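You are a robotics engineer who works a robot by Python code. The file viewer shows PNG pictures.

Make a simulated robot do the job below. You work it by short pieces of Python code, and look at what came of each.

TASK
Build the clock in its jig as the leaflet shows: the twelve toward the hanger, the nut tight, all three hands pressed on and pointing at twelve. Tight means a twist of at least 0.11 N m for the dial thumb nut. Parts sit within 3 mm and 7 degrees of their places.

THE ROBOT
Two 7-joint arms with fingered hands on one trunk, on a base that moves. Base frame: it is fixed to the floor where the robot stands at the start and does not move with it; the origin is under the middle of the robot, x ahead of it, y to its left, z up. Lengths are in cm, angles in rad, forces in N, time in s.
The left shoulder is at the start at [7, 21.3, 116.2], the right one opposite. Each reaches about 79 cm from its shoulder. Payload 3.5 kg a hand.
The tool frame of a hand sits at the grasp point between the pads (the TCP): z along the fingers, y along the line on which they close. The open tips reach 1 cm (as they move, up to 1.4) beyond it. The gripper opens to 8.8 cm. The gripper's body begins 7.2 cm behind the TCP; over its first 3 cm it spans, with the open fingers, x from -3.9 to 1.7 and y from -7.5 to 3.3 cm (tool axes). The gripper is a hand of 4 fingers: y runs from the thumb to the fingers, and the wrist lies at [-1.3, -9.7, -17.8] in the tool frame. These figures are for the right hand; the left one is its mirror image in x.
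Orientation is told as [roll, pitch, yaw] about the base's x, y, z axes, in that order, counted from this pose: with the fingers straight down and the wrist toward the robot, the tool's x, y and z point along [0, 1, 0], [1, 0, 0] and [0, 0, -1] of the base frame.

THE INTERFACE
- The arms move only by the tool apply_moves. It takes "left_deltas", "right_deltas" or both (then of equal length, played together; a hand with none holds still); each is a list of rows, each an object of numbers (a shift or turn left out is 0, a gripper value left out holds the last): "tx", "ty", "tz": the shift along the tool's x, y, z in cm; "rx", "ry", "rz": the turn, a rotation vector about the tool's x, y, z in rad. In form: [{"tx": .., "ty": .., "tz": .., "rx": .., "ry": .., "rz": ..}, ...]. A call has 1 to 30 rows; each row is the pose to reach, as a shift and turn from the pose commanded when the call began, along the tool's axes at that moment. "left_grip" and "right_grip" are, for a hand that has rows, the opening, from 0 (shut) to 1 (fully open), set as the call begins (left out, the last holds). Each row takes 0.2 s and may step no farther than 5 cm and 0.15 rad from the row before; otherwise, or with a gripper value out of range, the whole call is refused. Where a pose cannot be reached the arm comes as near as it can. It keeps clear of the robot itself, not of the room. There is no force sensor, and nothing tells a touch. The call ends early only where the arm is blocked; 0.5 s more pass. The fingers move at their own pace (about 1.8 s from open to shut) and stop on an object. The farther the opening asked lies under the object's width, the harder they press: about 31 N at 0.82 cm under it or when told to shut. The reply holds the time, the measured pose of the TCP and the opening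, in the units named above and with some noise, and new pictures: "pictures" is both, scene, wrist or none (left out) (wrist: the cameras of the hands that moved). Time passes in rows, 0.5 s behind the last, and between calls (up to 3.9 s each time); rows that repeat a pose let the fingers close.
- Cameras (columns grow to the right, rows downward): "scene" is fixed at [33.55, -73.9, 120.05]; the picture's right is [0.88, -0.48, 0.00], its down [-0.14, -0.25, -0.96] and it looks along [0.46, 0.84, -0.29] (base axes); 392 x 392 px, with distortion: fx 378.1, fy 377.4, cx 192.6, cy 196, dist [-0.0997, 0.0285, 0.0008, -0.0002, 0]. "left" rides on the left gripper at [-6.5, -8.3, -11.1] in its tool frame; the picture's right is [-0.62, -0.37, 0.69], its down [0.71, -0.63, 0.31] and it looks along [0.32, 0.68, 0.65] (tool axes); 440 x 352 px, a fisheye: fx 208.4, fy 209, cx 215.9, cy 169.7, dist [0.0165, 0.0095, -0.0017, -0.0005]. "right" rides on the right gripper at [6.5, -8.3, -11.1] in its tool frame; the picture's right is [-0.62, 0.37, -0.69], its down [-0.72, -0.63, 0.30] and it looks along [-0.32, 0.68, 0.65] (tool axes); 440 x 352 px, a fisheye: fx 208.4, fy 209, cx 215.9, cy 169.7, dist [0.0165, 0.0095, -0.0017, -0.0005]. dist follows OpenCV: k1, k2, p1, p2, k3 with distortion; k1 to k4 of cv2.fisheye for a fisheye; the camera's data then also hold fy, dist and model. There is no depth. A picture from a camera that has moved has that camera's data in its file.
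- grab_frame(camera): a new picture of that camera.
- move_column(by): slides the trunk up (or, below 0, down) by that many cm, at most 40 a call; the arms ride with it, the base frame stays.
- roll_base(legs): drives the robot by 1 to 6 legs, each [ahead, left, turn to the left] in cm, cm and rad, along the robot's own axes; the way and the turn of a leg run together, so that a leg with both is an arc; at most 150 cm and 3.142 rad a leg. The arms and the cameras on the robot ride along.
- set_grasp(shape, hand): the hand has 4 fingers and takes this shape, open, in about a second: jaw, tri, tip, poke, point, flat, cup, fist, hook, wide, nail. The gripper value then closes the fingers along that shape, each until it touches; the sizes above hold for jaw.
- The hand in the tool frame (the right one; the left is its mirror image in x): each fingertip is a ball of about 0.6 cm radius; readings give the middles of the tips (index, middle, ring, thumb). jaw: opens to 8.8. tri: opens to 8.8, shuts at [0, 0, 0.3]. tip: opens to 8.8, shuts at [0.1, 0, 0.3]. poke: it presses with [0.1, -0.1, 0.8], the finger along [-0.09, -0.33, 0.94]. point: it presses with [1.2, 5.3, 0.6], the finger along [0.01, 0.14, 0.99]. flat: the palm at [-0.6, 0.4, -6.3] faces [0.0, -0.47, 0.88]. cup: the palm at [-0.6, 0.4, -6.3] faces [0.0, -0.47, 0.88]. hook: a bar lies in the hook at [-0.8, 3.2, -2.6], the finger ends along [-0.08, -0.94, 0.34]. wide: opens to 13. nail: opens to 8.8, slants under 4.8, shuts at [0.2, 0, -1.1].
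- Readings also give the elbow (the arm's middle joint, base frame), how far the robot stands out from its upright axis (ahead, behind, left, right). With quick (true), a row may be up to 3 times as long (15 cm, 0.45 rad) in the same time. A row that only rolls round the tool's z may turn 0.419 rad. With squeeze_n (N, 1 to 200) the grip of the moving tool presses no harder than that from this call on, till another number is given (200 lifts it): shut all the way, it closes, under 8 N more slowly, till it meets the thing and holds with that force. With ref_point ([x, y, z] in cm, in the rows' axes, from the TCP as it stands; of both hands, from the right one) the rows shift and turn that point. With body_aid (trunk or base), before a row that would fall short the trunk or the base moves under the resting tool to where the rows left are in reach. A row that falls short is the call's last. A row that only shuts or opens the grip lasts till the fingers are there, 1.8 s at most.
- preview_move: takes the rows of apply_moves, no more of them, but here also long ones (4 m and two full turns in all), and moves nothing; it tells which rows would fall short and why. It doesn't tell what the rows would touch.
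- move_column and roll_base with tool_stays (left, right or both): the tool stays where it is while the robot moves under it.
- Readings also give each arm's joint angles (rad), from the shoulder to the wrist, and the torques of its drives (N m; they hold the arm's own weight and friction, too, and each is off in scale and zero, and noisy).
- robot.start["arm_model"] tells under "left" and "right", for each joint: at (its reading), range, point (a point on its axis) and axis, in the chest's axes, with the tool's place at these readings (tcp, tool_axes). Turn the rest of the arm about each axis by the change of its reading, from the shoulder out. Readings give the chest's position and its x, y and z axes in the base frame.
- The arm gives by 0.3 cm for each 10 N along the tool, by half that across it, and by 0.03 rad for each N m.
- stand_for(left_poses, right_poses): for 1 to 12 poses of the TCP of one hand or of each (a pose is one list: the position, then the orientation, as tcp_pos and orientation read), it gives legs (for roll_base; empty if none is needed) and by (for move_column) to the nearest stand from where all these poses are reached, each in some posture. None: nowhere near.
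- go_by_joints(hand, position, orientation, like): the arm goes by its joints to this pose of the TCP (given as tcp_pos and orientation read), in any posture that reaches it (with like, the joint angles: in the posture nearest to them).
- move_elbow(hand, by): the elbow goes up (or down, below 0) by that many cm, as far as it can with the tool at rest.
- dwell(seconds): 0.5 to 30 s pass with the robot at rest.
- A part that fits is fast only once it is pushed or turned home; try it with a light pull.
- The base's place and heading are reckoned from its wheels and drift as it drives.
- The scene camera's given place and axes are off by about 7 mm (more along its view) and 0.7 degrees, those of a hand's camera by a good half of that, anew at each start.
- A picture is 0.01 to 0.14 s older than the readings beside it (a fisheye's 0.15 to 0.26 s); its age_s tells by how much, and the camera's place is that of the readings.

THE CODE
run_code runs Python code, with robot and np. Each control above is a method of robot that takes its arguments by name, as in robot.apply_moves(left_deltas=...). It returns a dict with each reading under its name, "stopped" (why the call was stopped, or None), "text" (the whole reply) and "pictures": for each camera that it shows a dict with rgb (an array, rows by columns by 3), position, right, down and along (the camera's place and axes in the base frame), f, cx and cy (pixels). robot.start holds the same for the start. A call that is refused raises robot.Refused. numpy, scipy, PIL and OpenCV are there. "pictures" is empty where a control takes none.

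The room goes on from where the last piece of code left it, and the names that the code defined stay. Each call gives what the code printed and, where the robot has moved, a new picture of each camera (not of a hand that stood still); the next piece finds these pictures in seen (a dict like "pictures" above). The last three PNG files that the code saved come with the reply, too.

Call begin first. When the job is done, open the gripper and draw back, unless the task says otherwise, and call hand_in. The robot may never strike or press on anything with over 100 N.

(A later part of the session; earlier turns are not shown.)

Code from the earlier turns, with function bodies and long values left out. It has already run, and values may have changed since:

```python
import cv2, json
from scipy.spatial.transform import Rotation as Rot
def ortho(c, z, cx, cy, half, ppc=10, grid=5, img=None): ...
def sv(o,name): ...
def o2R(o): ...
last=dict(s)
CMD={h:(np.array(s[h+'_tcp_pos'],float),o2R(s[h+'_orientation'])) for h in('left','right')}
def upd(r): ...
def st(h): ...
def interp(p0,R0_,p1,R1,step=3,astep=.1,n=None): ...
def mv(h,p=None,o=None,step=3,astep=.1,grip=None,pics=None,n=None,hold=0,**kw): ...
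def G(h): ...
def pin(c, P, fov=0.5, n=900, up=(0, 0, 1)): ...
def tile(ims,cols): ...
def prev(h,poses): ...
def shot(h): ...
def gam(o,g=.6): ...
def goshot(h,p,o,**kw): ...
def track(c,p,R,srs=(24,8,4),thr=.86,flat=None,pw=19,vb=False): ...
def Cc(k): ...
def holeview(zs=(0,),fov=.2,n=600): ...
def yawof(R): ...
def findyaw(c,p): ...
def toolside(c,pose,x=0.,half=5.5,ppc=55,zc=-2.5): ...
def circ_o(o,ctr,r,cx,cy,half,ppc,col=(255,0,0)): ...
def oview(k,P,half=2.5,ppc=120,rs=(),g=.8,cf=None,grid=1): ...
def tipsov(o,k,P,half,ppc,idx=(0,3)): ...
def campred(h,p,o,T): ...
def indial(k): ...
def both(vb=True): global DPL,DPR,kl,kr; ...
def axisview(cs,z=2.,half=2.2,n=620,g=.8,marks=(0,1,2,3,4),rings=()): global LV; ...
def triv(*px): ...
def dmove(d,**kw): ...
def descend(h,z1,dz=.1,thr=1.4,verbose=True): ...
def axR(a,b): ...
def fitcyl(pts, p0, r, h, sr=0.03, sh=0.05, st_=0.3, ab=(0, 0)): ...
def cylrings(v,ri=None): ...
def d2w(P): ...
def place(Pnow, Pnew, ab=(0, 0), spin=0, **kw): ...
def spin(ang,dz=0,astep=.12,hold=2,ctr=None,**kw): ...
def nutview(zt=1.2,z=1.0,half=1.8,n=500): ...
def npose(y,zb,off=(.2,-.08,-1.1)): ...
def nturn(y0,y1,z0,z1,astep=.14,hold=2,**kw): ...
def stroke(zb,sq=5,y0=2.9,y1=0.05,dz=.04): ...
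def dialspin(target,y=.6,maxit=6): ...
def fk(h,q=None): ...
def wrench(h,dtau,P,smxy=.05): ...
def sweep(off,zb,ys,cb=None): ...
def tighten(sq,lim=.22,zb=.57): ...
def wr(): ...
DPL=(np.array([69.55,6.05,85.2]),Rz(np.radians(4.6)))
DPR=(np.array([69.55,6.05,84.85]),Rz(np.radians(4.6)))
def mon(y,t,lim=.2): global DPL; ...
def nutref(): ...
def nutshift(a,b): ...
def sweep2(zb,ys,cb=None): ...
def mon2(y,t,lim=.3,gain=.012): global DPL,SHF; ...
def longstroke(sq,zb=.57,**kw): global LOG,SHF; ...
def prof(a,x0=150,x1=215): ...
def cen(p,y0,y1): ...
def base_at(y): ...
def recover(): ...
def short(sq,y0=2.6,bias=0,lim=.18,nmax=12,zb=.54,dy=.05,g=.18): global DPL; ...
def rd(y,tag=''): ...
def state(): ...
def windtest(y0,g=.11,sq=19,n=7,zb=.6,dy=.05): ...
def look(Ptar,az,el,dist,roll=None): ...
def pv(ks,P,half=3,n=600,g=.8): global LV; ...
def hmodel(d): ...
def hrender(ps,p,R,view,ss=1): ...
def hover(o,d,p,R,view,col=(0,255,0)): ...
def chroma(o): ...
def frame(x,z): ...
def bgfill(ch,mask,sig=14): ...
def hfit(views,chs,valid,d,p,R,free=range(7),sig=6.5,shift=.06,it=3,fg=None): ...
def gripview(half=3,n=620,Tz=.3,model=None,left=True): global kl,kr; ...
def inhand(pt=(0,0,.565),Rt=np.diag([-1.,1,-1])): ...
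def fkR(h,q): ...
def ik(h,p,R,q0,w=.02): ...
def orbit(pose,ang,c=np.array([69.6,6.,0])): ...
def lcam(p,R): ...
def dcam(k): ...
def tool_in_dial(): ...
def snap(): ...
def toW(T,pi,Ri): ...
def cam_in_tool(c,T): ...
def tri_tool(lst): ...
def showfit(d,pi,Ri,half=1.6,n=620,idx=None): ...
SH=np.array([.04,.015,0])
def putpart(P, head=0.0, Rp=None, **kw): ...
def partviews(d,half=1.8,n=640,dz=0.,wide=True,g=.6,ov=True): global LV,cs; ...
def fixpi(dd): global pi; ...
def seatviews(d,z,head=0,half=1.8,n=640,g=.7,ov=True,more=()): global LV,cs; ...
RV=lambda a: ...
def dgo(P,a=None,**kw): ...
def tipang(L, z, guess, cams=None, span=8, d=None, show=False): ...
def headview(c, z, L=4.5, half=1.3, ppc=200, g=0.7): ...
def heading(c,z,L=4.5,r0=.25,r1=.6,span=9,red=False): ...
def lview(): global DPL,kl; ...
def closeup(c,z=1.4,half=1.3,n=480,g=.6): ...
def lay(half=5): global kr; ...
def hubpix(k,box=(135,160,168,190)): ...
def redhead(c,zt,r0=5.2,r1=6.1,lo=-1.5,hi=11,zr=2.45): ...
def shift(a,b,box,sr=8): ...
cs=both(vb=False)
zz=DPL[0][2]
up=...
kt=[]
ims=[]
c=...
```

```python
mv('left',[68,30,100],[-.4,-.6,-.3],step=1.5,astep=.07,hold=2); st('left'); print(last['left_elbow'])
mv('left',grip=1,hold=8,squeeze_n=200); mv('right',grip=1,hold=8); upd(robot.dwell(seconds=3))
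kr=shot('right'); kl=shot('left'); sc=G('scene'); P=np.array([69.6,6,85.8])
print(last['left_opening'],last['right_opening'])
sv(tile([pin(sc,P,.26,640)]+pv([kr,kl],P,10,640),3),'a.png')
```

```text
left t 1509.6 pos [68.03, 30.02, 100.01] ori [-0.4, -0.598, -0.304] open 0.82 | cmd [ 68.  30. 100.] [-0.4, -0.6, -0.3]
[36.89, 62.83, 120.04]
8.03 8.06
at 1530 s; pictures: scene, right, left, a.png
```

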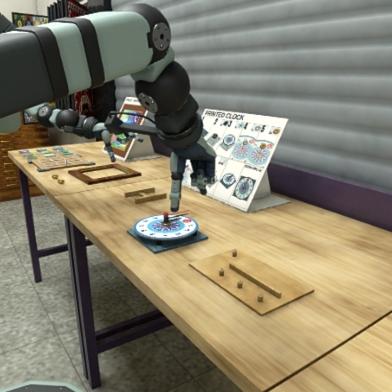

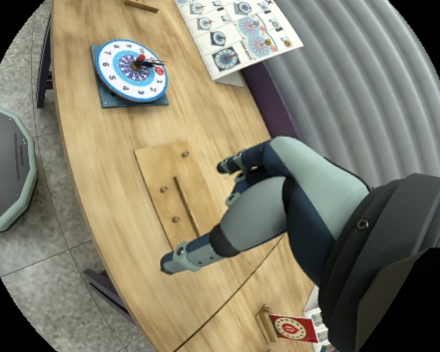

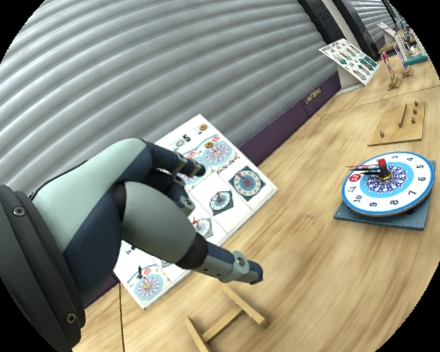

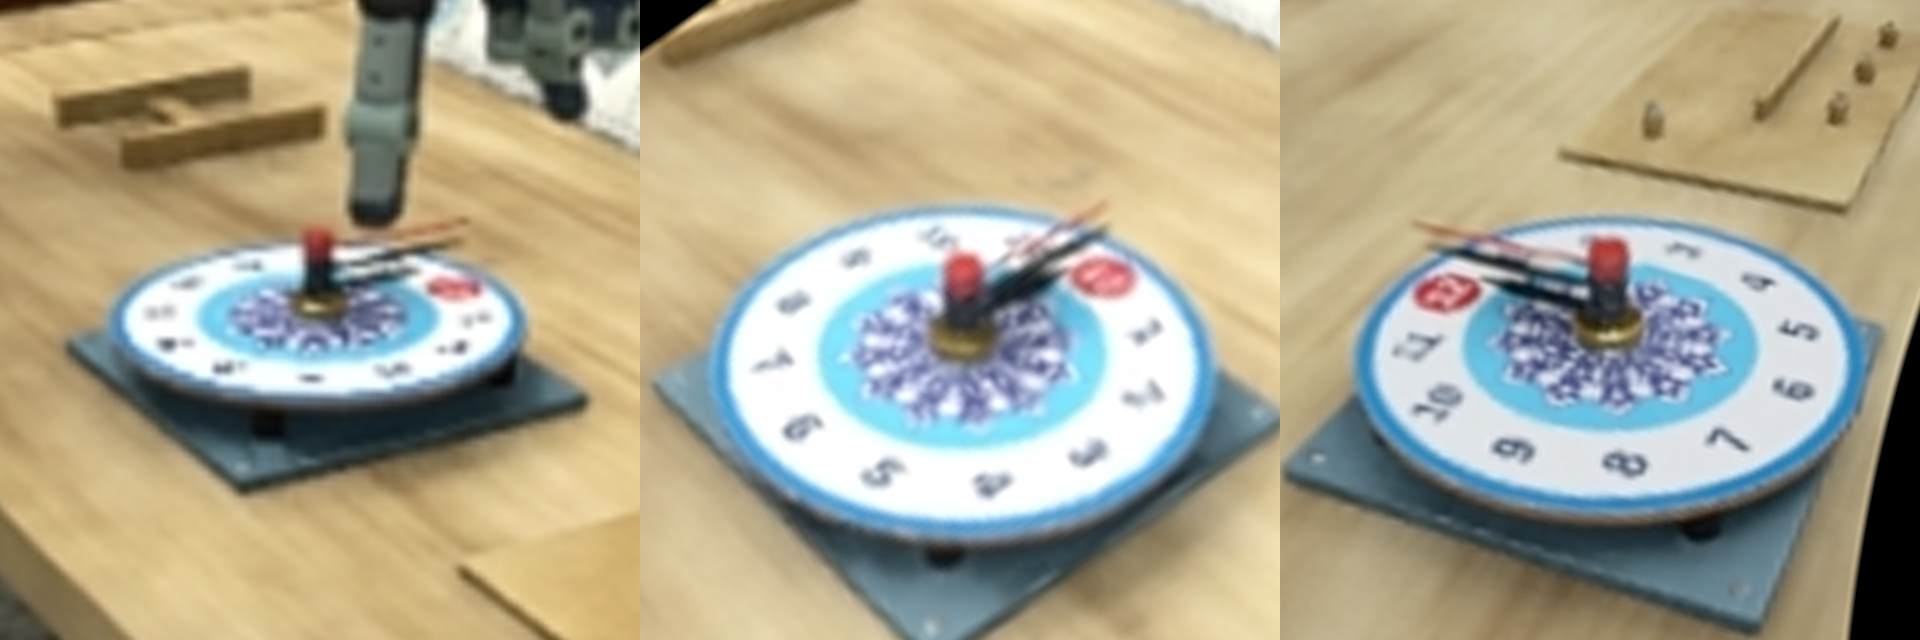

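Request:
hand_in()

```text
Handed in.
```

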